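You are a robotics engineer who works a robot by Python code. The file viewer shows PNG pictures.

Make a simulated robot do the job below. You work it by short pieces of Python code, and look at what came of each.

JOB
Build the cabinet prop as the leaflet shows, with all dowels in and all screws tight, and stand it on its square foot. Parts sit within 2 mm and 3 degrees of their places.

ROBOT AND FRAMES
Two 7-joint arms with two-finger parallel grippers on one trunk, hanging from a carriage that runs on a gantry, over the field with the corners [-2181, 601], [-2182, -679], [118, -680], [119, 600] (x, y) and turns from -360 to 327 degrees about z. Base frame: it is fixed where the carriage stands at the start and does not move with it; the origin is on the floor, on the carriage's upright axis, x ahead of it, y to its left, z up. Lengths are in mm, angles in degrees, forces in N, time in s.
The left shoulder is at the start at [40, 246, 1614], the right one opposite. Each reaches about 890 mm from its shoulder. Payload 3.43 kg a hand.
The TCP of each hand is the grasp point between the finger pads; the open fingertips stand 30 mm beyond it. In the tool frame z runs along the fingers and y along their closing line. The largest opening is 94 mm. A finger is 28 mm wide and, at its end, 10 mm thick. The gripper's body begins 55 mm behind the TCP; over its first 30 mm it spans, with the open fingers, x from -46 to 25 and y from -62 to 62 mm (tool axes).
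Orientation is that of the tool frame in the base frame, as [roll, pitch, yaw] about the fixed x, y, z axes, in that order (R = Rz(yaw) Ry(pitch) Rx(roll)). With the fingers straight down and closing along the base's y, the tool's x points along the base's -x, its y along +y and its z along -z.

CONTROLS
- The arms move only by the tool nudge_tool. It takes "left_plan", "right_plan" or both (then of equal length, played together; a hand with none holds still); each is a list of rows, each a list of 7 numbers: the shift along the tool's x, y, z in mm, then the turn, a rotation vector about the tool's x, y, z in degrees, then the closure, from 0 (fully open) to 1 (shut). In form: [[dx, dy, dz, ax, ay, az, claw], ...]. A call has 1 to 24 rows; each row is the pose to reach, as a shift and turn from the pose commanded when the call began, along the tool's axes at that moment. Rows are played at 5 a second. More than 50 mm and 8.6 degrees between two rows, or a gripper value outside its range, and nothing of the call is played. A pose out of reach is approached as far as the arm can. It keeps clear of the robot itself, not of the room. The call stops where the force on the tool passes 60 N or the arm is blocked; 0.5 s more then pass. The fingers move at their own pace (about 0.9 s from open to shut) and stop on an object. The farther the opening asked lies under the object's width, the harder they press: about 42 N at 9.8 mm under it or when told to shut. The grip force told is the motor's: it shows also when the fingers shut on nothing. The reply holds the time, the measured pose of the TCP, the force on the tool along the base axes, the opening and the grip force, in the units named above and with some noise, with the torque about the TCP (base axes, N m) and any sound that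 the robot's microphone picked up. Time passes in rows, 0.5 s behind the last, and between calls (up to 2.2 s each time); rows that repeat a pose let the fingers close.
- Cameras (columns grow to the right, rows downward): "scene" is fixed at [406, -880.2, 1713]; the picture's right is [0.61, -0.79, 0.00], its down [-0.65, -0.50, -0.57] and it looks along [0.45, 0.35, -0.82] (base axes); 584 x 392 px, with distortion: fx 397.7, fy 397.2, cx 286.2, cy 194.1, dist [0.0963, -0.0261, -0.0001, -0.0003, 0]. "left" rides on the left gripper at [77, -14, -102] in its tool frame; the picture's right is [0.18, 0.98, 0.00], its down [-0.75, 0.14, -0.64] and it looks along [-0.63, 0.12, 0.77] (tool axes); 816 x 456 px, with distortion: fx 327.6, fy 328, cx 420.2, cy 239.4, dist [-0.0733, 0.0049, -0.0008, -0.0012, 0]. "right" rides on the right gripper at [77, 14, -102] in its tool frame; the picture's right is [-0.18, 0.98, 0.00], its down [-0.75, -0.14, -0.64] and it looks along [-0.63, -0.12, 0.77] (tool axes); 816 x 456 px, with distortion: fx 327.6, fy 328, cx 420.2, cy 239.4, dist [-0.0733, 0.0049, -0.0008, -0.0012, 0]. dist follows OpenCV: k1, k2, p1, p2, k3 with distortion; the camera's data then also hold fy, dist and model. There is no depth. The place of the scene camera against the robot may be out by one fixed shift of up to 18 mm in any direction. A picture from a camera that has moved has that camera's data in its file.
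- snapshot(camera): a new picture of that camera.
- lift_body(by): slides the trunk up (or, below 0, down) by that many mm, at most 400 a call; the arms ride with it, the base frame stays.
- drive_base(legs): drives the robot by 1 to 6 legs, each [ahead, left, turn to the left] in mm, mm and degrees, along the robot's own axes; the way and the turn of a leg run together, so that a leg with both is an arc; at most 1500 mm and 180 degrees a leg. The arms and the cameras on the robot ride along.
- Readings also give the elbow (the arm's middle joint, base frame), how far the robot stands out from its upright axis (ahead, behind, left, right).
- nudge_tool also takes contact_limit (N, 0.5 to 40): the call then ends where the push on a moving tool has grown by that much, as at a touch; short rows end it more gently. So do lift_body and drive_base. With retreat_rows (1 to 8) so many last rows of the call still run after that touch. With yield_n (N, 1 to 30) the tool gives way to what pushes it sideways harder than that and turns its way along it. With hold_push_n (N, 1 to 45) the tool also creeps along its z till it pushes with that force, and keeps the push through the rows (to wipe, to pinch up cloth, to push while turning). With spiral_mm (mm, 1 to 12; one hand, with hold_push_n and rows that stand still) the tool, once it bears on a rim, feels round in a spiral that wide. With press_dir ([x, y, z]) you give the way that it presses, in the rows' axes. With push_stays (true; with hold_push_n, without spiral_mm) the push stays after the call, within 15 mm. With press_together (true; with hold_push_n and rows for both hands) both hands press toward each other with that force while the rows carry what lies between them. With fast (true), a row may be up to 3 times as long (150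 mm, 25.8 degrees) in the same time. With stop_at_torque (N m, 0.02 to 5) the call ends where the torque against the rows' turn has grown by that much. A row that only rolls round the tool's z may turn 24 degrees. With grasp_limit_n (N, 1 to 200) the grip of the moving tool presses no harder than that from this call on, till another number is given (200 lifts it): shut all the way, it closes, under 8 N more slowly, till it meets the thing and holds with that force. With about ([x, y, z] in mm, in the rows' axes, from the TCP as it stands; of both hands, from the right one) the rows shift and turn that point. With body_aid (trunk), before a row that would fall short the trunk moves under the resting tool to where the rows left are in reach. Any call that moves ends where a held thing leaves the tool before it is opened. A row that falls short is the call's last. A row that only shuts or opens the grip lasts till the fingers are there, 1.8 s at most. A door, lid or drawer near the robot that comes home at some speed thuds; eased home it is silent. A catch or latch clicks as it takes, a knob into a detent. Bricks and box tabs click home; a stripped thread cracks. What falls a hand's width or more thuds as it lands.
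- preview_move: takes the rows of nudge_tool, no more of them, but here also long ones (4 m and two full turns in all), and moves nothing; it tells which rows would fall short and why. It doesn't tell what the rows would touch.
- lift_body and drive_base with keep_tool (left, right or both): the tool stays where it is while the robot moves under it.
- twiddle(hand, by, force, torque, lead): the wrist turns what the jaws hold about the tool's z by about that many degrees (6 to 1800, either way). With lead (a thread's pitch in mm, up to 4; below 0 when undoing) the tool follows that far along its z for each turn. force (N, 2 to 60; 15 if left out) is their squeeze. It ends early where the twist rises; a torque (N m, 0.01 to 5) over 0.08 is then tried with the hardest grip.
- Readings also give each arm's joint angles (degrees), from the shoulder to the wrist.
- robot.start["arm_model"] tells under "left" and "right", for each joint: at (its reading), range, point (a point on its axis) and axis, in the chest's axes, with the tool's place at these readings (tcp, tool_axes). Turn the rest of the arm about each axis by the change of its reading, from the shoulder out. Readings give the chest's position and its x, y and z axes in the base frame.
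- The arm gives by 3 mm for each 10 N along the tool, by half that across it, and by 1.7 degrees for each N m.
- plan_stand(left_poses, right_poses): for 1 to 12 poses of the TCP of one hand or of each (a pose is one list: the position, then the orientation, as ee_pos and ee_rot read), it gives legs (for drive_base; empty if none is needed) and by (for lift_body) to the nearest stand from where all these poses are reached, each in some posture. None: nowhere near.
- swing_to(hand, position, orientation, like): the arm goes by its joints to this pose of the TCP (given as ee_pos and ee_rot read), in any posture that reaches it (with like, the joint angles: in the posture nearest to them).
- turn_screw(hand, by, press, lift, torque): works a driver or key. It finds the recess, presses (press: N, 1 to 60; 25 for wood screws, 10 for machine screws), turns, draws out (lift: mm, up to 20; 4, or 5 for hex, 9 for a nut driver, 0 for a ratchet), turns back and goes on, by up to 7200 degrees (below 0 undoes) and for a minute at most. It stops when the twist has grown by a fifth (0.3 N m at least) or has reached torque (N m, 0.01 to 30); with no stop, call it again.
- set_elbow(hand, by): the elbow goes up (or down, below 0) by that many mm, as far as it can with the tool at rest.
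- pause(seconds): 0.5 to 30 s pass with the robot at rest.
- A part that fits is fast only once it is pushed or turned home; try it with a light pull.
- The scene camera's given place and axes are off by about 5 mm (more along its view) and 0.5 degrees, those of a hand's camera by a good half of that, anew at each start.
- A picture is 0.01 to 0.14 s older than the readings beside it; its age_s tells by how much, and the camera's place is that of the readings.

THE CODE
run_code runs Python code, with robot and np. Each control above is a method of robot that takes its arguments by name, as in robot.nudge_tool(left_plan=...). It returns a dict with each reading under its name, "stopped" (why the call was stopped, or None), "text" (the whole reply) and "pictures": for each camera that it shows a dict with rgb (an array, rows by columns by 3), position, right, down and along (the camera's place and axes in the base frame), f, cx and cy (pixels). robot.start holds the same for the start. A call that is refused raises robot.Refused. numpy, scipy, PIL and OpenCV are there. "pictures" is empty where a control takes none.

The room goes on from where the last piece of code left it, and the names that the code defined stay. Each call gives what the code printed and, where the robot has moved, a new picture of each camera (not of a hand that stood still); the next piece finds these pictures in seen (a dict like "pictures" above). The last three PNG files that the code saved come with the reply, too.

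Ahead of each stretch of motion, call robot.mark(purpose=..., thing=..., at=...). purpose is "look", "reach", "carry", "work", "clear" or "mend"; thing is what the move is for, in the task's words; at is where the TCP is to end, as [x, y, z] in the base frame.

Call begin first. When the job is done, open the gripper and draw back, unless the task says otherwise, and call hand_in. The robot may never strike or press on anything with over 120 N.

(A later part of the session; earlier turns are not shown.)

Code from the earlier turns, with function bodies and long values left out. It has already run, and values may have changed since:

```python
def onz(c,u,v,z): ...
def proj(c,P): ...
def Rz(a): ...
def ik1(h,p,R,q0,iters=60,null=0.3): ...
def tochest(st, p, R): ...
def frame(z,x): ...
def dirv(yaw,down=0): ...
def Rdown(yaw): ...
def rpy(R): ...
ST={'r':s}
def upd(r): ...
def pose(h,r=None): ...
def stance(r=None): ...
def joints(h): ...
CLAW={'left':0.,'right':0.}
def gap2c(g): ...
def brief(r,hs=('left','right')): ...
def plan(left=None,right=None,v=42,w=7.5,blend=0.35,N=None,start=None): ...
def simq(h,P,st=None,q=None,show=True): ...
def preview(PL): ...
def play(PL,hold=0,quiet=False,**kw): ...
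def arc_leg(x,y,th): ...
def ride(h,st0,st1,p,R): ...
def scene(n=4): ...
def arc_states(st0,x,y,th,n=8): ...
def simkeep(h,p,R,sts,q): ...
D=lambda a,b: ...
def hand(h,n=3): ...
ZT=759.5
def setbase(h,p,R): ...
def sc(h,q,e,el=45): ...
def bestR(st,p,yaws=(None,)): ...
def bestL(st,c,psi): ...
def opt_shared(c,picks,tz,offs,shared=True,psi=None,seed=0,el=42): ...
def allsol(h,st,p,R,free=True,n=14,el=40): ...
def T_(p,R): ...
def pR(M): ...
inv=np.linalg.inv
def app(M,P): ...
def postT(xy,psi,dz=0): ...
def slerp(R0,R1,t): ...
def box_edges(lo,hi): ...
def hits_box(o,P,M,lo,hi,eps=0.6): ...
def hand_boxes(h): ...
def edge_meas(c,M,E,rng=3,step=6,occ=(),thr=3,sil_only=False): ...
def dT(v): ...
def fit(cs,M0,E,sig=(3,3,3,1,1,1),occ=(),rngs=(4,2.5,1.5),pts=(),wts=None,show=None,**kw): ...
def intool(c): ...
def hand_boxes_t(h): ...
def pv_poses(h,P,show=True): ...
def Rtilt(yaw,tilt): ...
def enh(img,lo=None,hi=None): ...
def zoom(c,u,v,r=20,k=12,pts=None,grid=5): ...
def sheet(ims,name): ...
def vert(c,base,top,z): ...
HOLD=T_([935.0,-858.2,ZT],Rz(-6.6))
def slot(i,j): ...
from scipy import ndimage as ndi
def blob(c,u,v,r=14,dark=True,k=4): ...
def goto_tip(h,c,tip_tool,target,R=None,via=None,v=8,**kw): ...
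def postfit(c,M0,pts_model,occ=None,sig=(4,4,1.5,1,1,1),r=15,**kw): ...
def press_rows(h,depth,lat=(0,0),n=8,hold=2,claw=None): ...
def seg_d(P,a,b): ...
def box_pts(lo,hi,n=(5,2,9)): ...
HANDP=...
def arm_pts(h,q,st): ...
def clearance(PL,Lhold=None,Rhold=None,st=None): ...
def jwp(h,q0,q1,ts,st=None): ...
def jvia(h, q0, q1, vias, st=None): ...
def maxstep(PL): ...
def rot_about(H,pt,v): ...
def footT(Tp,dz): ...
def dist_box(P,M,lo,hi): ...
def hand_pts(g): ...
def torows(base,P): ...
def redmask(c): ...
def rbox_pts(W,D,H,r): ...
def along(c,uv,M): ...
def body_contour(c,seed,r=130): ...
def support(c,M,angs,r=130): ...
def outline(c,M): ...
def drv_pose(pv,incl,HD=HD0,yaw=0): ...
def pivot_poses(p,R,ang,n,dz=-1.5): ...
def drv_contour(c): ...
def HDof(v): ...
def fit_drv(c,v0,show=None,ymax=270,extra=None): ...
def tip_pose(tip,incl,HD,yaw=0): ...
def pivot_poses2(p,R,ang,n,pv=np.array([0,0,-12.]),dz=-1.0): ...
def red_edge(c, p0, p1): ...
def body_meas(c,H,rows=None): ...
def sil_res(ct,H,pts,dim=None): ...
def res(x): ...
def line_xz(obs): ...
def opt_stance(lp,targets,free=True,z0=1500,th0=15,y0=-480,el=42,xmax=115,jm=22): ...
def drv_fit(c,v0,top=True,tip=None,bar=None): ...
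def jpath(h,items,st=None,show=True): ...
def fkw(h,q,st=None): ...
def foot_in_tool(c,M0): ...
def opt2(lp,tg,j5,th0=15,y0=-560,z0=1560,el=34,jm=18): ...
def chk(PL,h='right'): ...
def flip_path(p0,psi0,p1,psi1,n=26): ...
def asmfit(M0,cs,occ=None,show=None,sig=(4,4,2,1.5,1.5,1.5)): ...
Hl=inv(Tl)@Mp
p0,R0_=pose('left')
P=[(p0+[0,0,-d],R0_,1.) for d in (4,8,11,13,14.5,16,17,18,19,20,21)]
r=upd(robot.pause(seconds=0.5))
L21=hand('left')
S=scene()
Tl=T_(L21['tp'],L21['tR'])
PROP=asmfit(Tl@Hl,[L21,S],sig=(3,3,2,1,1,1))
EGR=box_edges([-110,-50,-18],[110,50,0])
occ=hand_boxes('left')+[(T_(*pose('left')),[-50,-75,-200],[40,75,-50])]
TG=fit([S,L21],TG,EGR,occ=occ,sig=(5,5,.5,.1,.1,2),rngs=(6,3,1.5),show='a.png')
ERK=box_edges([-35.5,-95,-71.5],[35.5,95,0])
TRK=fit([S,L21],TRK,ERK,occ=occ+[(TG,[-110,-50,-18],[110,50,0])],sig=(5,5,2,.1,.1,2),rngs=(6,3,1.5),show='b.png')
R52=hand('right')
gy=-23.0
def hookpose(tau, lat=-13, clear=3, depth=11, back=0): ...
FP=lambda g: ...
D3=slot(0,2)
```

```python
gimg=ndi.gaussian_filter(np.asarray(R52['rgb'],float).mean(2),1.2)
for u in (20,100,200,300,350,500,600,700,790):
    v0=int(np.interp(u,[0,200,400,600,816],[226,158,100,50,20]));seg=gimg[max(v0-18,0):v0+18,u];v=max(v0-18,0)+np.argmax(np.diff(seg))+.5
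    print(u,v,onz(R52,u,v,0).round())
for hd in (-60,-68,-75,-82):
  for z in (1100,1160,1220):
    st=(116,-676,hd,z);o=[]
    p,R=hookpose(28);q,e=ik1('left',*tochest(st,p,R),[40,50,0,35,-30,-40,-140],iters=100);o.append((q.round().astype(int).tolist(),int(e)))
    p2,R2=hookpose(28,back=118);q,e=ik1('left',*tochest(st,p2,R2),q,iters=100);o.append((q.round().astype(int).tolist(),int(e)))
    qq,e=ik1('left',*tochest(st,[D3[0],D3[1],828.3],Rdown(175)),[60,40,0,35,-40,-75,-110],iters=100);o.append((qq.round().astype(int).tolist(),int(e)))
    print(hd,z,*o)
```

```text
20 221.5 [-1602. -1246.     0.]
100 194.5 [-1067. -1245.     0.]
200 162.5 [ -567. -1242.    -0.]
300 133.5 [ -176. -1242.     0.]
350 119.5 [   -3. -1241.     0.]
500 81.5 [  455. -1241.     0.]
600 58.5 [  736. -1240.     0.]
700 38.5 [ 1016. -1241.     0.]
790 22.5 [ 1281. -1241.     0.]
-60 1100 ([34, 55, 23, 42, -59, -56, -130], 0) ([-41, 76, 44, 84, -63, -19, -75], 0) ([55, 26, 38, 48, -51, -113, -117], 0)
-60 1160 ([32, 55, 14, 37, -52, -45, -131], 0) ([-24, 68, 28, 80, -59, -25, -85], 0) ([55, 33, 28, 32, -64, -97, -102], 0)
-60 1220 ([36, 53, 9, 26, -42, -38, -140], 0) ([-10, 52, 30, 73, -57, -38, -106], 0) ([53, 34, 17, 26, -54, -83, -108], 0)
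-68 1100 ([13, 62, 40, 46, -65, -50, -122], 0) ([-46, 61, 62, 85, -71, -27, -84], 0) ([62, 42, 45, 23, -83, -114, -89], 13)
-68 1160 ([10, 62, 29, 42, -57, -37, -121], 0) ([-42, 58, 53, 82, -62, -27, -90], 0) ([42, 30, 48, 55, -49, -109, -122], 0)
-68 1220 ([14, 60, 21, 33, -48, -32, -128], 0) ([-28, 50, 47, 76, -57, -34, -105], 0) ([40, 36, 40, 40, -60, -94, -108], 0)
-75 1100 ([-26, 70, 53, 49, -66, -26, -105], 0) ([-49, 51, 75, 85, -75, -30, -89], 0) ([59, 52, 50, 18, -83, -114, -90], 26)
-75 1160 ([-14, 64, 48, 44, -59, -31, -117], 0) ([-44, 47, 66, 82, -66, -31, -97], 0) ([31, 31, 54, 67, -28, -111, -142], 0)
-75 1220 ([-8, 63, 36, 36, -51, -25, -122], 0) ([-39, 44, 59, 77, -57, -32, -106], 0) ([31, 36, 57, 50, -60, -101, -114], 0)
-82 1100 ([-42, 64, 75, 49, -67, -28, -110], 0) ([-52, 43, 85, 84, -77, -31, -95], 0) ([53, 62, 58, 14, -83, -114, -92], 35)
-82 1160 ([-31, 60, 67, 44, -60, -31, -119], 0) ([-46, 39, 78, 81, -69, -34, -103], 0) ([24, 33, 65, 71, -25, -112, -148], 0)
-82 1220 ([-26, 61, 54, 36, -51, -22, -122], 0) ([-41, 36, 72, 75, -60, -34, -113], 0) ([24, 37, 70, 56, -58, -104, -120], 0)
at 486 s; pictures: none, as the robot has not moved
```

```python
stC=(116,-676,-60,1180)
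p0,R0_=pose('left');c44=gap2c(46)
hov1=np.array([880.,-610,915]);Rhov1=frame(dirv(gy,42),dirv(gy))
pa=p0+[0,0,-1.2]
CL=CLAW['left'];CLAW['left']=c44
P=[(pa,R0_,1.),(pa,R0_,0.75),(pa,R0_,c44),(pa,R0_,c44),(pa,R0_,c44)]+plan(left=[(p0+[-80,0,3],R0_,c44),(p0+[-125,0,8],R0_,c44),(np.array([785,-470,915.]),frame(dirv(-12,20),[0,0,1]),c44),(hov1,Rhov1,gap2c(24))],v=36,w=6,start={'left':(pa,R0_)})['left']
CLAW['left']=CL
PL={'left':P};maxstep(PL);preview(PL)
def propd(X): return min(dist_box(X,PROP,[-80,-9,-420],[80,9,0]),dist_box(X,PROP,[-110,-110,0],[110,110,18]))
print([int(propd(app(T_(p,R),np.vstack([FP(94*(1-c)),HANDP[24:]])))) for p,R,c in P], gap2c(46),gap2c(0),gap2c(94))
q=simq('left',P)
q=simkeep('left',hov1,Rhov1,arc_states(stance(),*stC[:3]),q)
q=simkeep('left',hov1,Rhov1,[(*stC[:3],z) for z in np.linspace(1387,1180,8)],q)
```

```text
{'left': (np.float64(34.9), np.float64(5.8), 19)}
preview: every row is in reach
[0, 1, 1, 1, 1, 11, 13, 13, 26, 36, 38, 61, 86, 104, 117, 133, 144, 156, 161] 0.5106382978723405 1.0 0.0
left rows 19 err 0.0 min margins [71. 48. 94. 20. 24. 82. 47.] end q [  37.   31.  -47.   62.  -12.  -32. -119.]
keep left err 0.0 min margins [ 33.  56. 103.  52.  64.  82.  57.] end q [-33.  91. -35.  92.  20. -28. -63.] max x 121
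keep left err 0.0 min margins [ 30.  19.  84.  28.  58.  84. 110.] end q [ -5. 128. -63. 116.  15. -23. -43.] max x 116
at 486 s; pictures: scene
```

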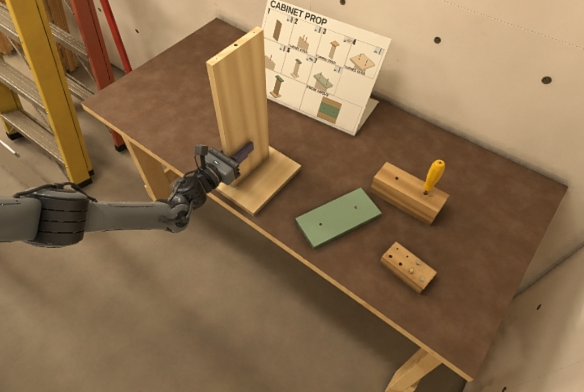

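```python
hov1=np.array([930.,-630,1020]);Rhov1=frame(dirv(gy,48),dirv(gy))
CL=CLAW['left'];CLAW['left']=c44
P=[(pa,R0_,1.),(pa,R0_,0.75),(pa,R0_,c44),(pa,R0_,c44),(pa,R0_,c44)]+plan(left=[(p0+[-80,0,5],R0_,c44),(p0+[-125,0,15],R0_,c44),(np.array([790,-470,950.]),frame(dirv(-12,22),[0,0,1]),c44),(hov1,Rhov1,gap2c(24))],v=36,w=6,start={'left':(pa,R0_)})['left']
CLAW['left']=CL
PL={'left':P};maxstep(PL);r=preview(PL)
cl=[int(propd(app(T_(p,R),np.vstack([FP(94*(1-c)),HANDP[24:]])))) for p,R,c in P];print(cl)
q=simq('left',P)
q=simkeep('left',hov1,Rhov1,arc_states(stance(),*stC[:3]),q)
if 'every row is in reach' in r['text'] and min(cl[5:])>8:
    robot.mark(purpose='clear',thing='prop stands on its foot; hand goes on toward the green head',at=[float(x) for x in hov1])
    r=play(PL)
```

```text
{'left': (np.float64(34.5), np.float64(5.7), 21)}
preview: every row is in reach
[0, 1, 1, 1, 1, 11, 13, 13, 24, 35, 33, 52, 74, 93, 102, 118, 134, 148, 161, 176, 182]
left rows 21 err 0.0 min margins [70. 48. 95. 20. 24. 73. 46.] end q [  50.   27.  -38.   56.  -34.  -41. -117.]
keep left err 0.0 min margins [ 25.  58. 107.  51.  44.  73.  60.] end q [-41.  56.  40.  93. -38. -29. -96.] max x 121
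t 491.5 stopped: None | stance [ 113.8 -590.5  -24.6 1387.9]
  left [933.0, -629.4, 1018.4] [-180.0, -41.6, -22.9] F [0.6, 0.0, 1.1] T [0.0, 0.01, 0.01] gap 24.0 grip 0.1 q [50.6, 26.3, -39.1, 54.5, -33.7, -40.1, -116.5]
  >> left joints allow a turn about the tool's z of: [130.0, -360.0]
  >> stops so far: 1, the hardest at 80 N
at 491 s; pictures: scene, left
```

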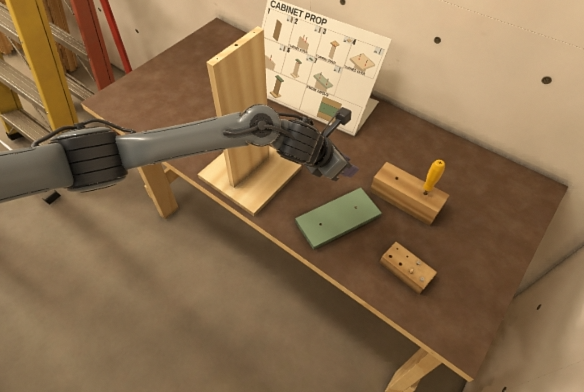

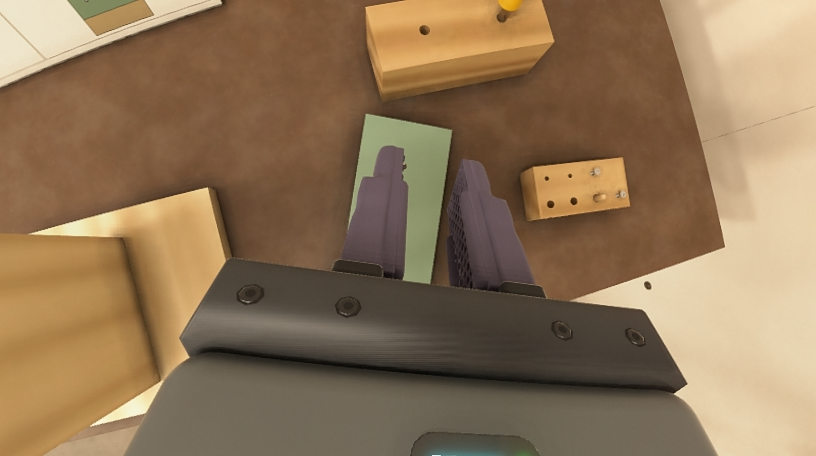

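```python
L22=hand('left');Sa_=scene()
st0=stance();mid=(115,-633,-42.3)
def leg_from(st,x,y,th):
    d=Rz(st[2]).T@np.array([x-st[0],y-st[1],0]);a=np.radians(th-st[2])
    if abs(a)>1e-3:
        V=np.array([[np.sin(a),-(1-np.cos(a))],[1-np.cos(a),np.sin(a)]])/a;d=np.linalg.solve(V,d[:2])
    return [float(d[0]),float(d[1]),float(th-st[2])]
legs=[leg_from(st0,*mid),leg_from(mid,115.5,-675,-60)];print(legs,max(s_[0] for s_ in arc_states(mid+(0,),115.5,-675,-60)))
robot.mark(purpose='reach',thing='far edge of the green head',at=[930,-630,870])
r=upd(robot.drive_base(legs=legs,keep_tool='left'));brief(r)
if not r['stopped']:
    r=upd(robot.lift_body(by=-160));brief(r)
L23=hand('left');S=scene()
```

```text
[[24.5250312336249, -34.93791490614616, -17.699999999999996], [33.154536179775334, -26.060020363927865, -17.700000000000003]] 116.87507947563766
t 496.4 stopped: None | stance [ 116.5 -656.   -51.8 1385.9]
  left [933.3, -629.2, 1018.7] [-179.8, -42.0, -23.1] F [-0.1, -0.2, 0.1] T [-0.04, 0.03, 0.0] gap 24.1 grip 0.0 q [-11.2, 79.6, -8.0, 89.6, -29.2, -25.0, -76.8]
  right [90.5, -1089.4, 882.5] [-179.3, 2.0, 58.9] F [0.1, 0.4, -3.3] T [-0.04, -0.01, -0.03] gap 46.3 grip 40.6 q [-11.1, 19.2, -20.4, 111.8, 66.6, -102.8, 27.6]
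  >> stops so far: 1, the hardest at 80 N
  >> cut short: leg 2
t 498.9 stopped: None | stance [ 115.8 -656.2  -51.8 1227.4]
  left [933.9, -629.2, 859.7] [-179.8, -42.0, -23.1] F [-0.3, -0.2, -1.2] T [0.0, -0.02, 0.02] gap 24.1 grip 0.0 q [-11.2, 79.3, -7.8, 89.5, -29.3, -25.1, -77.2]
  right [90.5, -1089.0, 724.3] [-179.3, 2.0, 58.9] F [0.3, 0.7, -3.1] T [-0.02, 0.0, 0.03] gap 46.3 grip 40.4 q [-11.2, 19.1, -20.4, 111.8, 66.6, -102.6, 27.5]
  >> stops so far: 1, the hardest at 80 N
at 499 s; pictures: scene, right, left
```

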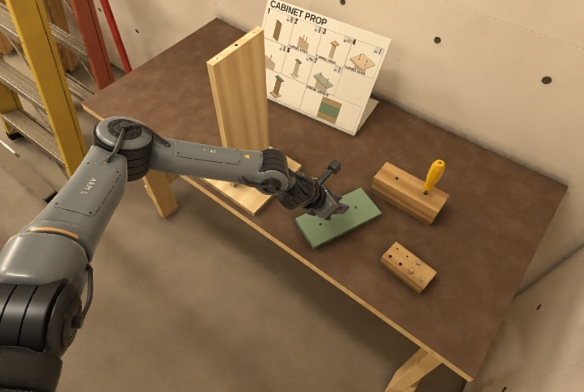

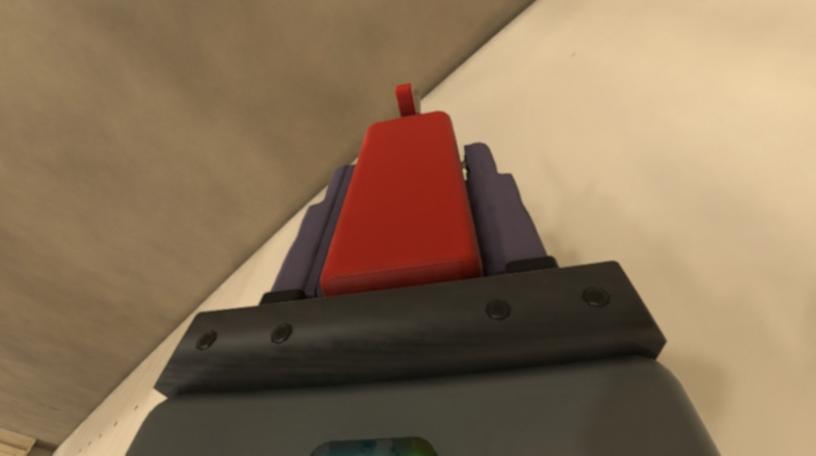

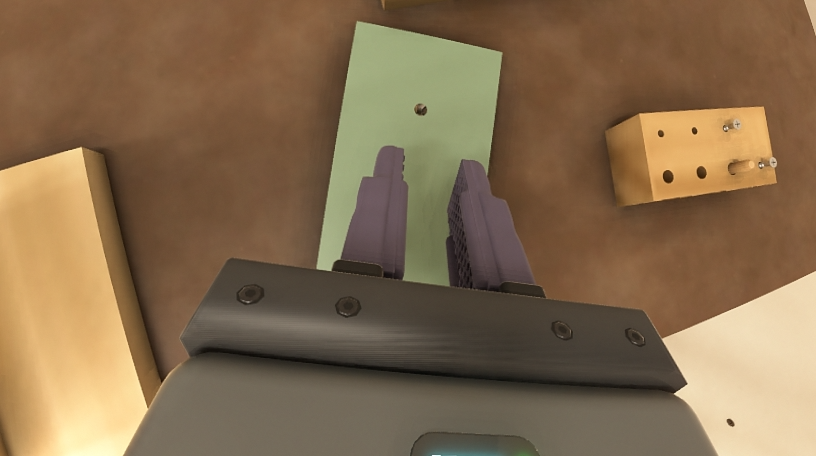

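```python
def occ_l(c,g=24):
    M=T_(c['tp'],c['tR']);g=g/2
    return [(M,[-17,g-3,-56],[17,g+19,33]),(M,[-17,-g-19,-56],[17,-g+3,33]),(M,[-50,-70,-200],[32,70,-52])]
TG1=fit([L23],TG,EGR,occ=occ_l(L23),sig=(5,5,.3,.1,.1,2),rngs=(6,3,1.5));print(TG1[:3,3],rpy(TG1[:3,:3]))
TG2=fit([L22],TG,EGR,occ=occ_l(L22),sig=(5,5,.3,.1,.1,2),rngs=(6,3,1.5));print(TG2[:3,3],rpy(TG2[:3,:3]))
TRK2=fit([L22],TRK,ERK,occ=occ_l(L22),sig=(5,5,.5,.1,.1,2),rngs=(6,3,1.5),show='b.png');print(TRK2[:3,3],rpy(TRK2[:3,:3]))
print('rack front foot corner',onz(L23,383,9,ZT),onz(L22,383,101,ZT),onz(L22,527,73,ZT))
for tau in (30,35,40):
    p,R=hookpose(tau);q,e=ik1('left',*tochest(stance(),p,R),joints('left'),iters=100);print(tau,q.round(),round(e,1))
    preview({'left':[(p,R,0.7)]})
```

```text
fit d [-0.83  1.46  0.04 -0.01  0.   -0.05] sd [0.17 0.08 0.2  0.09 0.09 0.07] [(68, 0.05)]
[ 954.53 -634.02  777.62] [  0.01  -0.01 -23.06]
fit d [-0.82  1.29  0.03 -0.   -0.01 -0.1 ] sd [0.21 0.22 0.29 0.1  0.1  0.16] [(30, 0.05)]
[ 954.48 -634.18  777.62] [  0.02  -0.02 -23.11]
fit d [-1.58  0.73 -0.45 -0.02 -0.18 -0.07] sd [0.17 0.14 0.31 0.09 0.08 0.1 ] [(90, 0.16)]
[1128.2  -749.49  828.88] [-0.04 -0.13  0.19]
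rack front foot corner [1093.24 -654.01  759.5 ] [1092.52 -656.36  759.5 ] [1092.96 -845.6   759.5 ]
30 [  55.   39.    8.   10.  -22.  -39. -167.] 0.0
preview: every row is in reach
35 [  52.   46.  -29.   19.  -36.  -20. -126.] 0.0
preview: every row is in reach
40 [  42.   49.  -27.   33.  -32.  -20. -119.] 0.0
preview: every row is in reach
at 499 s; pictures: scene, b.png
```

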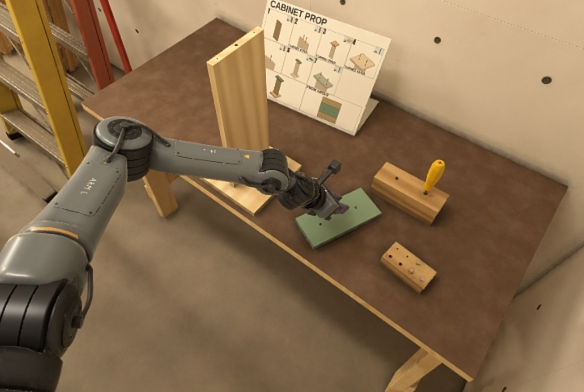

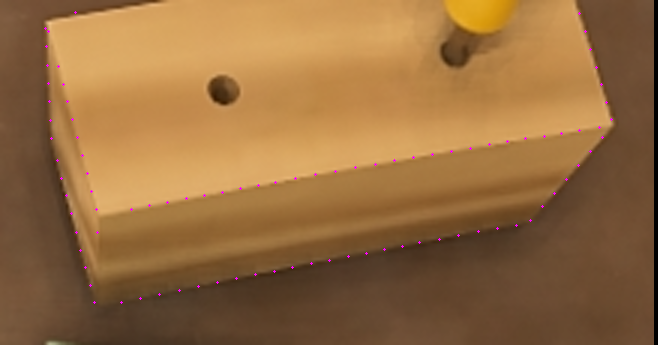

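```python
TG=TG1;TRK=TRK2;gy=-23.06
pk,Rk=hookpose(36,lat=-16,clear=2.5,depth=10);pre=pk-Rk[:,2]*26+[0,0,2]
X=app(T_(pk,Rk),FP(28));print(pk,'rack',round(dist_box(X,TRK,[-35.5,-95,-71.5],[35.5,95,0]),1))
setbase('left',L23['tp'],L23['tR'])
PL=plan(left=[(pre-Rk[:,2]*20,Rk,gap2c(28)),(pre,Rk,gap2c(28))],v=26,w=4)
print([int(dist_box(app(T_(p,R),FP(28)),TG,[-110,-50,-18],[110,50,0])) for p,R,c in PL['left']])
robot.mark(purpose='reach',thing='far edge of the green head',at=[float(x) for x in pk])
r=play(PL,hold=1);L24=hand('left');S=scene()
TG3=fit([L24],TG,EGR,occ=occ_l(L24,28),sig=(5,5,.3,.1,.1,2),rngs=(8,3,1.5),show='a.png');print(TG3[:3,3],rpy(TG3[:3,:3]))
TRK3=fit([L24],TRK,ERK,occ=occ_l(L24,28),sig=(5,5,.5,.1,.1,.5),rngs=(8,3,1.5));print(TRK3[:3,3],rpy(TRK3[:3,:3]));print(L24['tp']-pre)
```

```text
[1052.39 -693.08  800.54] rack 3.9
[48, 44, 40, 35, 29, 18, 13]
t 501.6 stopped: None | stance [ 115.6 -656.2  -51.8 1227.4]
  left [1037.3, -686.2, 822.5] [-180.0, -36.0, -23.0] F [-0.1, 0.2, 0.0] T [0.02, 0.0, -0.01] gap 26.8 grip 0.0 q [39.2, 53.3, -25.4, 42.4, -40.2, -24.8, -111.6]
  >> left joints allow a turn about the tool's z of: [130.0, -360.0]
  >> stops so far: 1, the hardest at 80 N
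fit d [ 0.84 -0.53 -0.   -0.    0.    0.02] sd [0.08 0.26 0.3  0.1  0.1  0.14] [(21, 0.03)]
[ 955.1  -634.84  777.62] [  0.01  -0.01 -23.04]
fit d [ 0.4  -0.36  0.8  -0.06 -0.12  0.04] sd [0.07 0.05 0.19 0.09 0.04 0.04] [(146, 0.09)]
[1128.6  -749.84  829.68] [-0.11 -0.25  0.24]
[-0.78  0.12 -1.41]
at 502 s; pictures: scene, left, a.png
```

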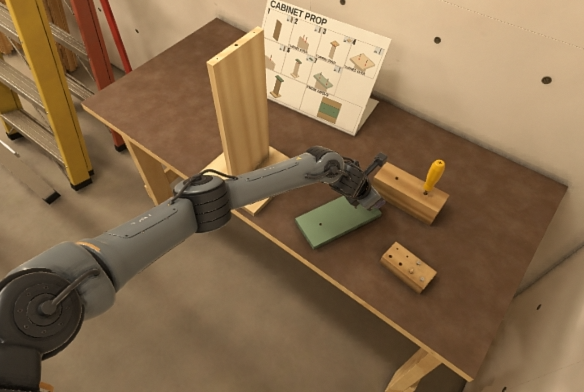

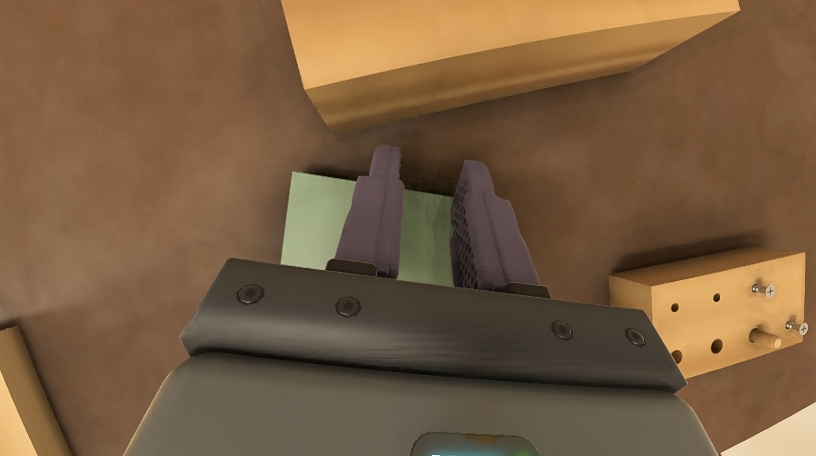

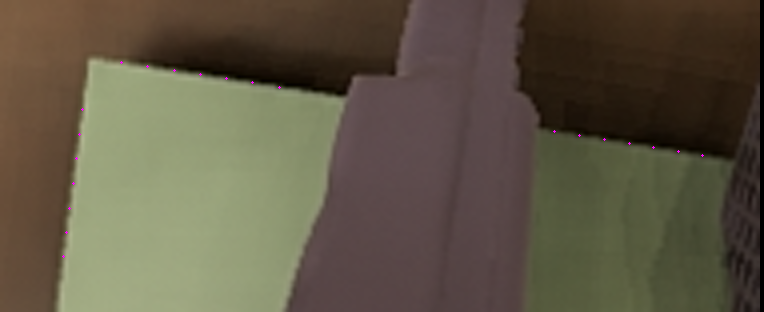

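```python
TG=TG3;pk,Rk=hookpose(36,lat=-16,clear=2.3,depth=10)
setbase('left',L24['tp'],L24['tR'])
r=play(plan(left=[(pk,Rk)],v=7),contact_limit=6)
if not r['stopped']:
    pe=pk-114*dirv(gy)
    robot.mark(purpose='work',thing='green head (slide it out over the table edge to grip it)',at=[float(x) for x in pe])
    r=play(plan(left=[(pk-18*dirv(gy),Rk,gap2c(28)),(pk-50*dirv(gy),Rk,gap2c(42)),(pe,Rk,gap2c(42))],v=11),hold=1)
L25=hand('left');S=scene()
```

```text
t 503.4 stopped: None | stance [ 115.7 -656.2  -51.8 1227.4]
  left [1051.7, -693.1, 799.7] [-180.0, -36.0, -23.0] F [0.6, -0.2, -0.8] T [-0.01, 0.03, 0.01] gap 26.8 grip 0.0 q [47.9, 47.4, -29.0, 25.9, -36.1, -20.4, -121.0]
  >> left joints allow a turn about the tool's z of: [130.0, -360.0]
  >> stops so far: 1, the hardest at 80 N
t 506.5 stopped: None | stance [ 116.9 -656.6  -51.8 1226.9]
  left [949.5, -649.4, 801.8] [180.0, -35.9, -22.9] F [0.5, -0.7, 1.4] T [0.03, -0.05, -0.04] gap 42.1 grip 0.0 q [9.1, 65.5, -16.8, 74.6, -37.6, -26.7, -90.2]
  >> left joints allow a turn about the tool's z of: [90.0, -360.0]
  >> stops so far: 1, the hardest at 80 N
at 507 s; pictures: scene, left
```

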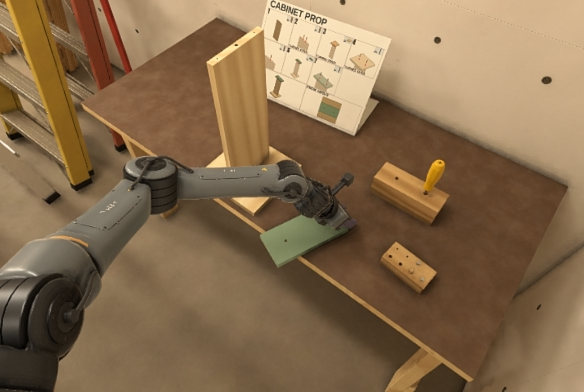

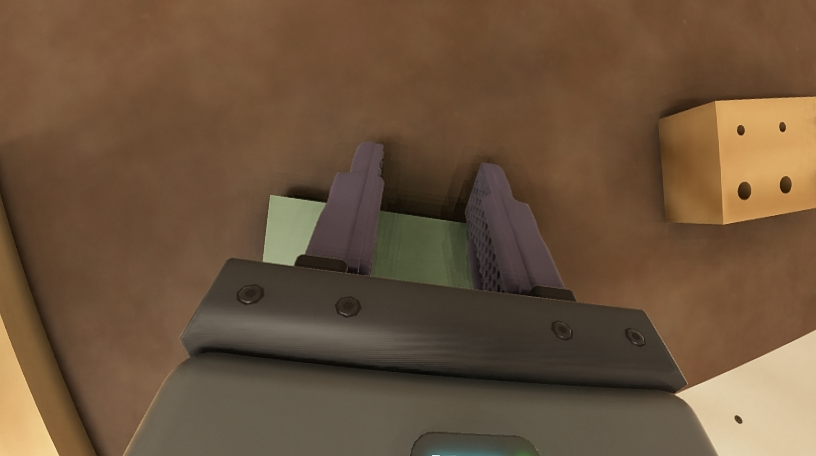

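```python
TG=fit([S,L25],TG@T_([-110,0,0],np.eye(3)),EGR,occ=occ_l(L25,42)+hand_boxes('left'),sig=(8,8,.3,.1,.1,4),rngs=(8,4,1.5),show='a.png');print(TG[:3,3],rpy(TG[:3,:3]))
print(app(TG,[[-110,50,0],[110,50,0],[110,-50,0],[-110,-50,0]]))
print([l for l in ST['r']['text'].split('\n') if 'robot x' in l or 'chest pos' in l])
EHO=box_edges([-30,-60,0],[30,60,36.2])
print(HOLD[:3,3],rpy(HOLD[:3,:3]))
for c in (L22,L23,L24):
    Mh=fit([c],HOLD,EHO,occ=occ_l(c),sig=(4,4,.3,.1,.1,2),rngs=(5,3,1.5));print(Mh[:3,3],rpy(Mh[:3,:3]),app(Mh,[-15,-14.8,36.2]))
stD=(113.5,-673,-65,stance()[3]);Rd=Rdown(174.5)
for z in (1227,1190,1160):
  st=(*stD[:3],z)
  for dz in (45,0):
    q,e=ik1('left',*tochest(st,[D3[0],D3[1],828.3+dz],Rd),[40,40,20,40,-55,-85,-100],iters=100);print(z,dz,q.round(),round(e,1))
```

```text
fit d [ 1.77  1.34 -0.03  0.02 -0.02  0.5 ] sd [0.06 0.22 0.3  0.1  0.1  0.09] [(30, 0.11), (19, 0.1)]
[ 856.03 -591.24  777.58] [  0.02  -0.03 -22.54]
[[ 773.6  -502.9   777.54]
 [ 976.79 -587.22  777.66]
 [ 938.46 -679.58  777.62]
 [ 735.27 -595.26  777.5 ]]
['robot x, y, heading: [115.2, -657.2, -51.8]', 'chest position: [116.9, -656.6, 1226.9]']
[ 935.  -858.2  759.5] [ 0.   0.  -6.6]
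fit d [-1.81  2.71 -0.02  0.   -0.02  0.06] sd [0.1  0.24 0.28 0.09 0.1  0.13] [(72, 0.11)]
[ 933.52 -855.3   759.48] [ 0.   -0.02 -6.54] [[ 916.91 -868.29  795.68]]
fit d [-1.57  2.76 -0.15  0.01 -0.07  0.14] sd [0.07 0.25 0.19 0.07 0.09 0.07] [(114, 0.18)]
[ 933.76 -855.27  759.35] [ 0.01 -0.07 -6.46] [[ 917.14 -868.3   795.53]]
fit d [-1.09  1.46 -0.08  0.01  0.09  0.15] sd [0.12 0.47 0.26 0.1  0.08 0.1 ] [(64, 0.11)]
[ 934.08 -856.63  759.42] [ 0.01  0.09 -6.45] [[ 917.57 -869.66  795.64]]
1227 45 [  47.   34.   37.   39.  -62.  -99. -107.] 0.0
1227 0 [  46.   38.   27.   32.  -58.  -86. -107.] 0.0
1190 45 [  48.   30.   44.   46.  -59. -109. -113.] 0.1
1190 0 [  47.   35.   35.   37.  -62.  -97. -107.] 0.0
1160 45 [  59.   35.   46.   31.  -82. -114.  -91.] 0.0
1160 0 [  48.   32.   42.   44.  -60. -105. -110.] 0.0
at 507 s; pictures: a.png
```

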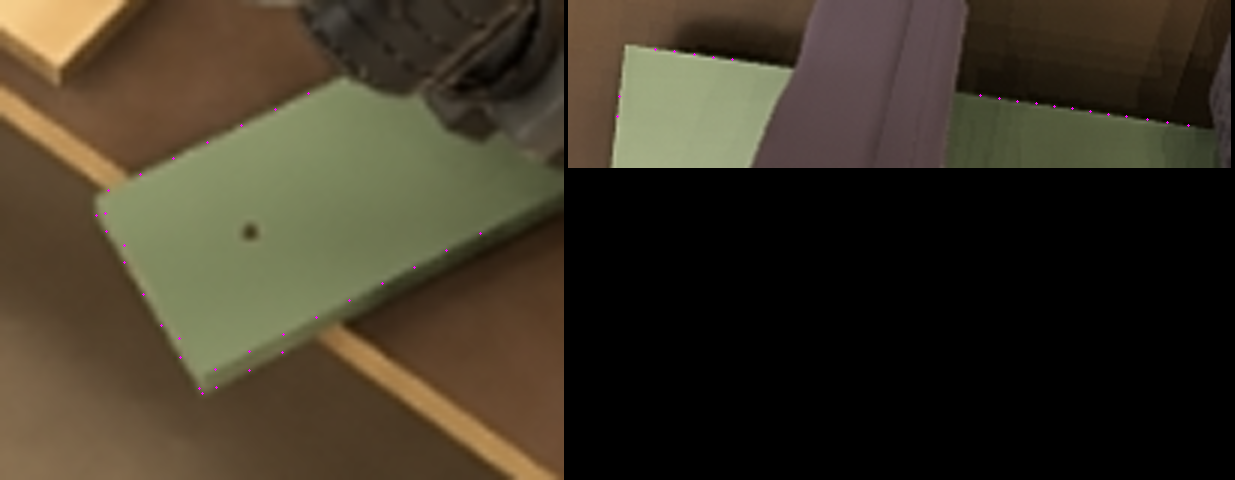

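```python
D3=np.array([917.3,-868.7,795.6]);Rd=Rdown(173.5)
stD=(114.5,-673,-64,stance()[3])
ph,Rh=ride('left',stD,stance(),np.array([D3[0],D3[1],828.3+42]),Rd);print(ph,rpy(Rh))
setbase('left',L25['tp'],L25['tR']);p0,R0_=pose('left')
PL=plan(left=[(p0+6*dirv(gy)+[0,0,22],R0_,gap2c(42)),(ph,Rh,gap2c(20))],v=24,w=5.5);maxstep(PL);preview(PL);simq('left',PL['left'])
print([int(dist_box(app(T_(p,R),FP(30)),TG,[-110,-50,-18],[110,50,0])) for p,R,c in PL['left']])
print(arc_leg(*stD[:3]),[np.round(s_,1).tolist() for s_ in arc_states(stance(),*stD[:3],n=3)])
```

```text
[ 942.93 -678.23  870.3 ] [180.    0.    5.7]
{'left': (np.float64(15.1), np.float64(5.4), 11)}
preview: every row is in reach
left rows 11 err 0.0 min margins [75. 66. 97.  1.  2. 68. 82.] end q [ 74.  44. -31.   3. -76. -47. -85.]
[4, 15, 20, 25, 30, 36, 42, 48, 55, 60, 62]
[12.641310540070725, -10.768360683959202, -12.200000000000003] [[116.5, -662.1, -55.9, 1226.9], [115.7, -667.6, -59.9, 1226.9], [114.5, -673.0, -64.0, 1226.9]]
at 507 s; pictures: scene
```

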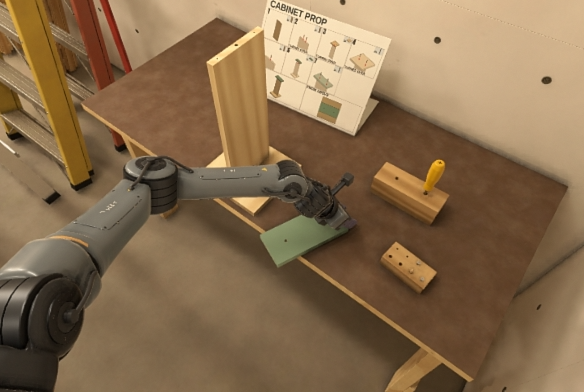

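```python
pu=p0+6*dirv(gy)+[0,0,45]
qa,e=ik1('left',*tochest(stance(),pu,R0_),joints('left'),null=0.02)
qb,e=ik1('left',*tochest(stance(),ph,Rh),[47,34,37,39,-62,-99,-107]);print(qa.round(),qb.round(),e)
for t in np.linspace(0,1,9):
    q=qa+(qb-qa)*t;p,R=fkw('left',q);X=app(T_(p,R),np.vstack([FP(42),HANDP]));A_=arm_pts('left',q,stance())
    print(round(t,2),p.round(),'low',int(X[:,2].min()),'rack',int(dist_box(X,TRK,[-35.5,-95,-71.5],[35.5,95,0])),'prop',int(propd(X)),'elbow',A_[3].round())
```

```text
[ 10.  69. -14.  78. -44. -27. -86.] [  47.   34.   36.   39.  -62.  -98. -108.] 0.03478608926982846
0.0 [ 955. -652.  847.] low 814 rack 99 prop 151 elbow [ 614. -383. 1105.]
0.12 [ 994. -642.  879.] low 846 rack 77 prop 166 elbow [ 616. -401. 1090.]
0.25 [1018. -627.  901.] low 868 rack 74 prop 176 elbow [ 618. -422. 1077.]
0.38 [1029. -612.  911.] low 878 rack 73 prop 169 elbow [ 621. -445. 1067.]
0.5 [1029. -604.  910.] low 877 rack 74 prop 161 elbow [ 624. -469. 1059.]
0.62 [1018. -605.  902.] low 868 rack 71 prop 158 elbow [ 626. -496. 1055.]
0.75 [ 999. -618.  890.] low 856 rack 75 prop 163 elbow [ 628. -524. 1054.]
0.88 [ 973. -643.  878.] low 845 rack 97 prop 179 elbow [ 629. -552. 1056.]
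1.0 [ 943. -678.  870.] low 839 rack 133 prop 209 elbow [ 629. -582. 1061.]
at 507 s; pictures: none, as the robot has not moved
```

```python
robot.mark(purpose='reach',thing='third dowel',at=[float(D3[0]),float(D3[1]),828.3])
r=play(plan(left=[(p0+6*dirv(gy)+[0,0,14],R0_,gap2c(36)),(pu,R0_,gap2c(20))],v=16))
r=upd(robot.swing_to(hand='left',position=[float(x) for x in ph],orientation=[float(x) for x in rpy(Rh)],like=[float(x) for x in qb]));brief(r,('left',))
if not r['stopped']:
    r=upd(robot.drive_base(legs=[arc_leg(*stD[:3])]));brief(r)
L26=hand('left');S=scene()
```

```text
t 507.9 stopped: None | stance [ 116.5 -656.4  -51.8 1226.8]
  left [953.5, -652.8, 844.8] [-179.9, -35.9, -23.0] F [-0.1, 0.2, -0.2] T [0.0, -0.01, 0.03] gap 20.2 grip 0.0 q [10.7, 68.8, -14.7, 77.7, -43.8, -27.4, -86.1]
  >> left joints allow a turn about the tool's z of: [100.0, -360.0]
  >> stops so far: 1, the hardest at 80 N
t 510.1 stopped: None | stance [ 116.4 -656.3  -51.8 1227.3]
  left [943.3, -676.4, 869.3] [-179.7, -0.2, 5.6] F [0.3, -0.4, -0.2] T [0.0, 0.0, 0.0] gap 20.2 grip 0.1 q [48.1, 34.2, 33.9, 37.1, -62.8, -97.1, -106.4]
  >> stops so far: 1, the hardest at 80 N
t 511.7 stopped: None | stance [ 114.1 -673.6  -64.2 1226.9]
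  left [916.9, -871.3, 869.7] [180.0, 0.2, -6.6] F [0.2, 0.0, -0.1] T [0.0, 0.0, 0.04] gap 20.2 grip 0.1 q [48.3, 34.2, 34.2, 36.7, -62.8, -97.1, -106.5]
  right [-4.1, -1091.4, 722.3] [-179.3, 2.0, 46.6] F [0.4, 0.6, -3.0] T [0.0, -0.01, 0.01] gap 46.3 grip 40.6 q [-11.1, 19.3, -20.4, 111.9, 66.6, -102.8, 27.6]
  >> stops so far: 1, the hardest at 80 N
at 512 s; pictures: scene, right, left
```

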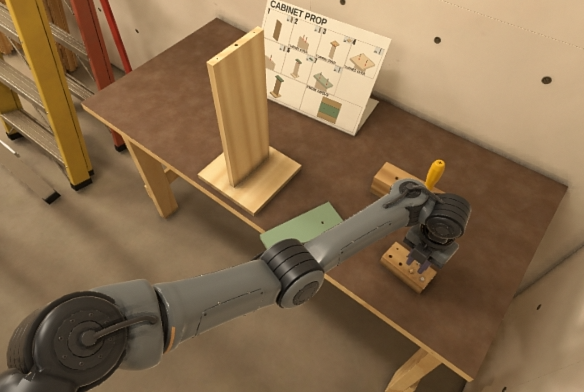

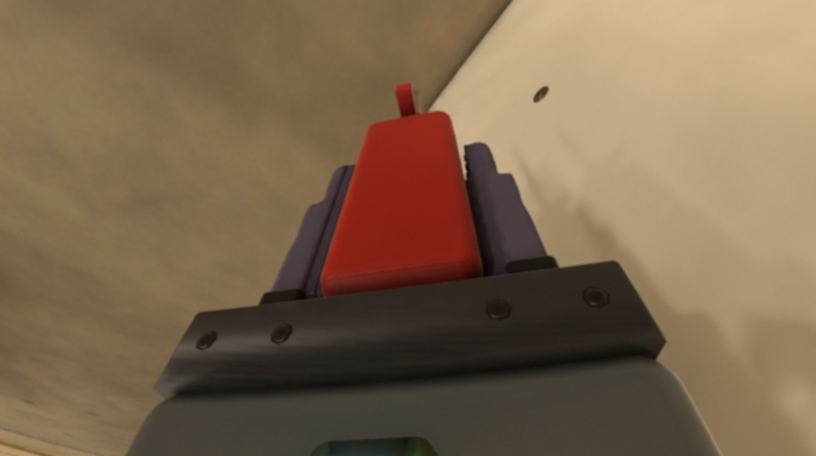

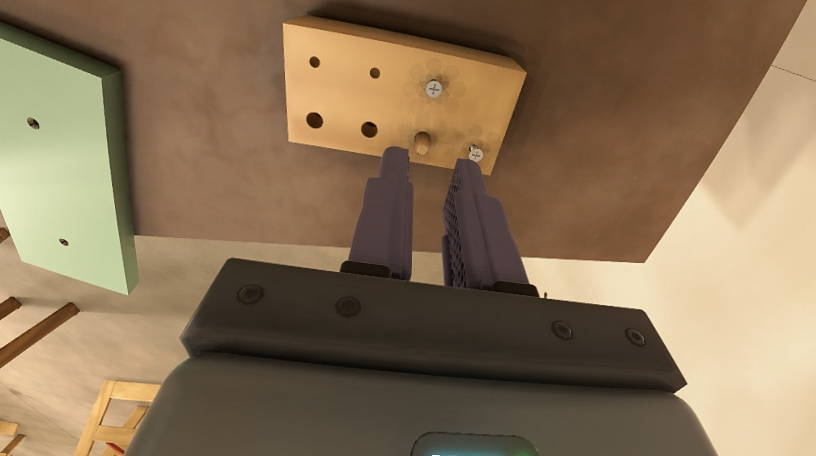

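```python
c=L26
Mh=fit([c],Mh,EHO,occ=occ_l(c,20),sig=(4,4,1,.2,.2,2),rngs=(6,3,1.5));print(Mh[:3,3],rpy(Mh[:3,:3]))
hs_=[]
for uv in ((314,120),(369,129)):
    b,d=blob(c,*uv,13);hs_.append(onz(c,*b,Mh[2,3]+36.2));print(b,d,hs_[-1])
print('extrapolated',2*hs_[1]-hs_[0],'model',app(Mh,[-15,-14.8,36.2]))
D3=app(Mh,[-15,-14.8,36.2])[0]
uv=proj(c,np.array([D3,D3+[0,0,12.6]]));print(uv)
sheet([zoom(c,*uv[1],25,12,uv)],'a.png')
# green head and table edge from this view
TGb=fit([c,S],TG,EGR,occ=occ_l(c,20)+hand_boxes('left'),sig=(5,5,.3,.1,.1,2),rngs=(6,3,1.5));print(TGb[:3,3],rpy(TGb[:3,:3]))
print('table edge',[onz(c,u,v,ZT).round(1) for u,v in ((150,236),(300,241),(600,260))])
```

```text
fit d [-0.4   0.64 -0.93 -0.04  0.02 -0.07] sd [0.05 0.07 0.13 0.17 0.08 0.05] [(123, 0.06)]
[ 933.76 -855.95  758.49] [-0.04  0.11 -6.51]
[314.18 119.94] 16.190373413616857 [ 924.14 -809.45  794.69]
[368.83 129.29] 16.024871315513682 [ 920.67 -839.3   794.69]
extrapolated [ 917.21 -869.16  794.69] model [[ 917.24 -868.94  794.72]]
[[421.63 138.73]
 [421.73 148.39]]
fit d [-0.23  0.11  0.08  0.02  0.06 -0.02] sd [0.17 0.23 0.23 0.08 0.08 0.08] [(73, 0.17), (37, 0.17)]
[ 855.86 -591.05  777.66] [  0.04   0.03 -22.56]
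table edge [array([ 799.1, -636.8,  759.5]), array([ 803.4, -772.7,  759.5]), array([  799.8, -1043.2,   759.5])]
at 512 s; pictures: a.png
```

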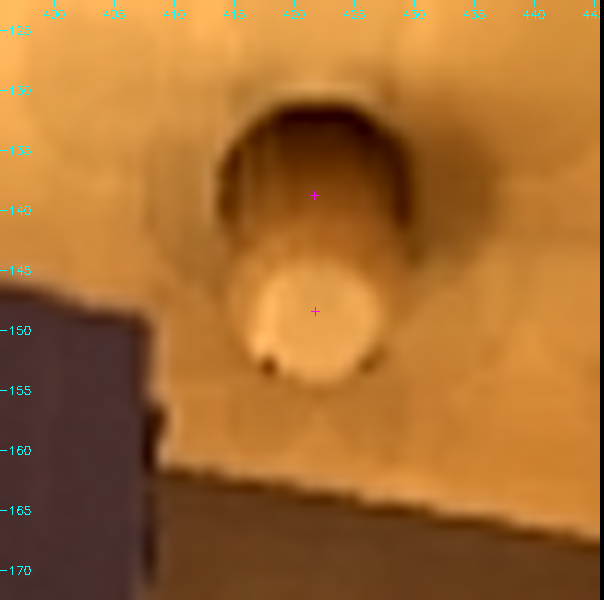

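```python
D3=np.array([917.2,-869.0,795.0]);pg=np.array([D3[0],D3[1],827.8])
setbase('left',L26['tp'],L26['tR'])
r=play(plan(left=[(pg+[0,0,22],Rd),(pg,Rd)],v=9),hold=1)
L27=hand('left');c=L27
Mh2=fit([c],Mh,EHO,occ=occ_l(c,20),sig=(4,4,1,.2,.2,2),rngs=(8,3,1.5));print(Mh2[:3,3],rpy(Mh2[:3,:3]))
print('dowel foot in tool',app(inv(T_(c['tp'],c['tR']))@Mh2,[-15,-14.8,36.2]))
```

```text
t 513.3 stopped: None | stance [ 114.3 -673.4  -64.2 1226.9]
  left [917.3, -868.1, 828.8] [180.0, 0.2, -6.6] F [0.1, 0.5, -0.2] T [0.0, 0.0, 0.0] gap 20.2 grip 0.0 q [45.6, 35.8, 27.6, 33.2, -56.0, -87.8, -110.6]
  >> left joints allow a turn about the tool's z of: [70.0, -360.0]
  >> stops so far: 1, the hardest at 80 N
fit d [ 0.43  0.09  0.97 -0.01 -0.1   0.02] sd [0.04 0.05 0.08 0.15 0.06 0.04] [(147, 0.06)]
[ 934.19 -855.9   759.45] [-0.05  0.01 -6.49]
dowel foot in tool [[-0.06  0.6  33.4 ]]
at 513 s; pictures: scene, left
```

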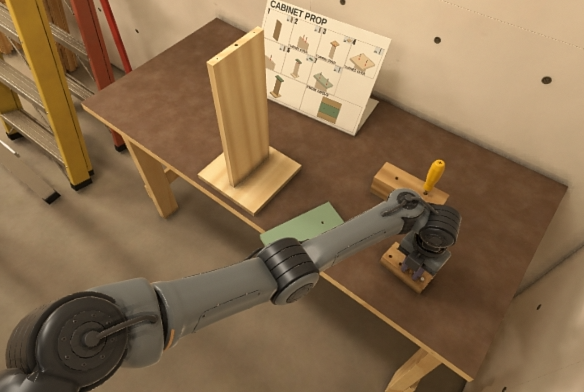

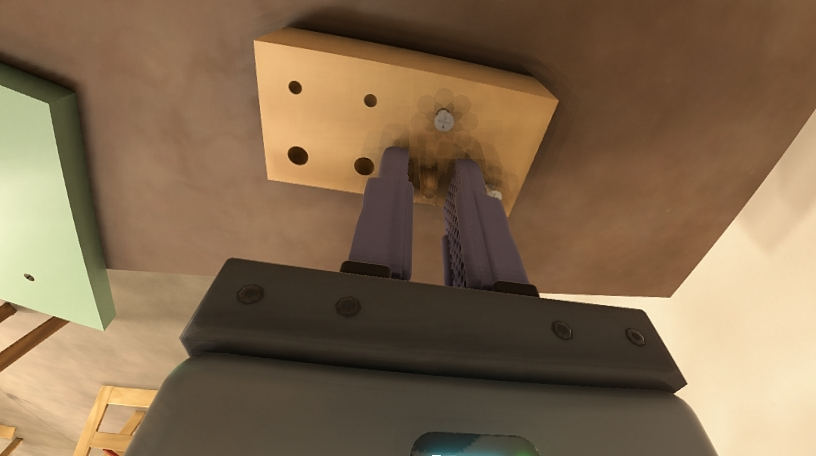

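```python
TG=TGb;gy=rpy(TG[:3,:3])[2]
PT_=np.array([926.5,-334.7,1197.6])
def Rside(yaw): return frame(dirv(yaw),dirv(yaw+90))
GG=np.array([-90,-33,-9.])   # TCP in the green head's frame
pgr=app(TG,GG)[0];ppl=PT_+[0,0,18]+GG;print(pgr,ppl)
def show(st,p,R,q0):
    q,e=ik1('left',*tochest(st,p,R),q0,iters=100);return (q.round().astype(int).tolist(),int(e))
for x,y,hd in ((114,-330,-64),(114,-400,-64),(110,-400,-55),(102,-450,-45)):
    print(x,y,hd)
    for z in (1570,1620): print('  dowel',z,show((x,y,hd,z),PT_+[0,0,65],Rdown(hd+237),joints('left')),show((x,y,hd,z),PT_+[0,0,40],Rdown(hd+237),joints('left')),'place',show((x,y,hd,z),ppl+[0,0,15],Rside(0),[-10,30,30,90,20,10,-70]))
    for z in (1200,1300): print('  grip',z,show((x,y,hd,z),pgr-75*dirv(gy),Rside(gy),[-10,10,30,80,20,30,-70]),show((x,y,hd,z),pgr,Rside(gy),[-10,10,30,80,20,30,-70]))
```

```text
[ 760.09 -586.99  768.68] [ 836.5 -367.7 1206.6]
114 -330 -64
  dowel 1570 ([48, 49, 60, 28, -83, -114, -108], 32) ([30, 29, 62, 71, -38, -114, -153], 0) place ([-16, 3, 25, 105, 40, -7, -84], 0)
  dowel 1620 ([29, 29, 63, 67, -42, -111, -149], 0) ([27, 30, 62, 64, -44, -107, -146], 0) place ([-15, 3, 24, 95, 41, 0, -79], 0)
  grip 1200 ([-14, 3, -4, 93, 47, 7, -81], 0) ([-5, 3, 5, 84, 37, 7, -81], 0)
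  grip 1300 ([-6, 2, -5, 66, 50, 19, -67], 0) ([4, 2, 6, 56, 39, 23, -71], 0)
114 -400 -64
  dowel 1570 ([42, 55, 68, 26, -83, -114, -115], 37) ([25, 31, 68, 73, -31, -114, -165], 0) place ([-25, 3, 31, 108, 35, -7, -76], 0)
  dowel 1620 ([27, 32, 73, 67, -50, -112, -150], 0) ([24, 32, 72, 64, -51, -108, -148], 0) place ([-22, 3, 31, 99, 35, 0, -73], 0)
  grip 1200 ([-24, 3, 2, 100, 42, 8, -78], 0) ([-14, 3, 10, 92, 32, 7, -79], 0)
  grip 1300 ([-16, 2, 0, 75, 45, 21, -67], 0) ([-6, 2, 11, 67, 34, 23, -71], 0)
110 -400 -55
  dowel 1570 ([33, 29, 50, 70, -23, -114, -158], 0) ([33, 29, 54, 66, -35, -111, -148], 0) place ([-17, 6, 23, 104, 34, -7, -81], 0)
  dowel 1620 ([33, 29, 55, 62, -42, -108, -142], 0) ([33, 33, 56, 53, -58, -104, -127], 0) place ([-15, 5, 22, 95, 34, 0, -78], 0)
  grip 1200 ([-18, 3, -4, 96, 38, 8, -82], 0) ([-7, 3, 3, 87, 30, 7, -82], 0)
  grip 1300 ([-9, 2, -6, 70, 42, 22, -70], 0) ([1, 2, 3, 60, 32, 24, -73], 0)
102 -450 -45
  dowel 1570 ([46, 30, 45, 53, -48, -111, -128], 0) ([46, 33, 44, 45, -60, -106, -116], 0) place ([-12, 9, 17, 100, 29, -7, -80], 0)
  dowel 1620 ([45, 36, 39, 39, -62, -99, -112], 0) ([44, 38, 34, 36, -60, -92, -112], 0) place ([-11, 8, 17, 91, 29, 1, -78], 0)
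  grip 1200 ([-16, 3, -5, 95, 28, 9, -84], 0) ([-5, 3, 0, 85, 23, 8, -84], 0)
  grip 1300 ([-8, 2, -6, 70, 32, 24, -74], 0) ([3, 2, -1, 58, 26, 25, -76], 0)
at 513 s; pictures: none, as the robot has not moved
```

```python
setbase('left',L27['tp'],L27['tR']);p0,R0_=pose('left');pg=p0+R0_@np.array([0,0.6,0.9])
P=[(pg,R0_,CLAW['left'])]+[(pg,R0_,1.)]*4
r=play({'left':P})
robot.mark(purpose='carry',thing='third dowel to the top of the post',at=[926.5,-334.7,1250])
r=play(plan(left=[(pg+[0,0,42],R0_,1.)],v=8))
L28=hand('left');c=L28;Th=T_(c['tp'],c['tR'])
uv=proj(c,app(Th,[[0,0,30.5],[0,0,49],[0,0,19]]));sheet([zoom(c,*uv[0],30,10,uv)],'a.png')
Mh3=fit([c],Mh2,EHO,occ=occ_l(c,8),sig=(4,4,1,.2,.2,2),rngs=(6,3,1.5));print(Mh3[:3,3],rpy(Mh3[:3,:3]))
```

```text
t 514.8 stopped: None | stance [ 114.3 -673.4  -64.2 1226.9]
  left [916.5, -870.9, 828.4] [180.0, 0.2, -6.6] F [-0.2, 0.0, 1.1] T [0.0, 0.01, 0.01] gap 6.2 grip 41.8 q [45.6, 35.7, 27.3, 33.1, -55.6, -87.5, -110.8]
  >> left joints allow a turn about the tool's z of: [70.0, -360.0]
  >> stops so far: 1, the hardest at 80 N
t 516.7 stopped: None | stance [ 114.3 -673.4  -64.2 1226.9]
  left [918.3, -866.6, 869.9] [180.0, 0.1, -6.5] F [-0.2, 0.3, 0.5] T [0.01, 0.01, 0.02] gap 6.2 grip 42.5 q [48.4, 35.0, 33.9, 35.9, -63.9, -96.5, -105.6]
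  >> left joints allow a turn about the tool's z of: [80.0, -120.0]
  >> stops so far: 1, the hardest at 80 N
fit d [-1.55 -0.29  0.16 -0.03  0.07 -0.1 ] sd [0.05 0.07 0.13 0.17 0.08 0.05] [(121, 0.07)]
[ 932.62 -856.01  759.61] [-0.08  0.07 -6.59]
at 517 s; pictures: scene, left, a.png
```

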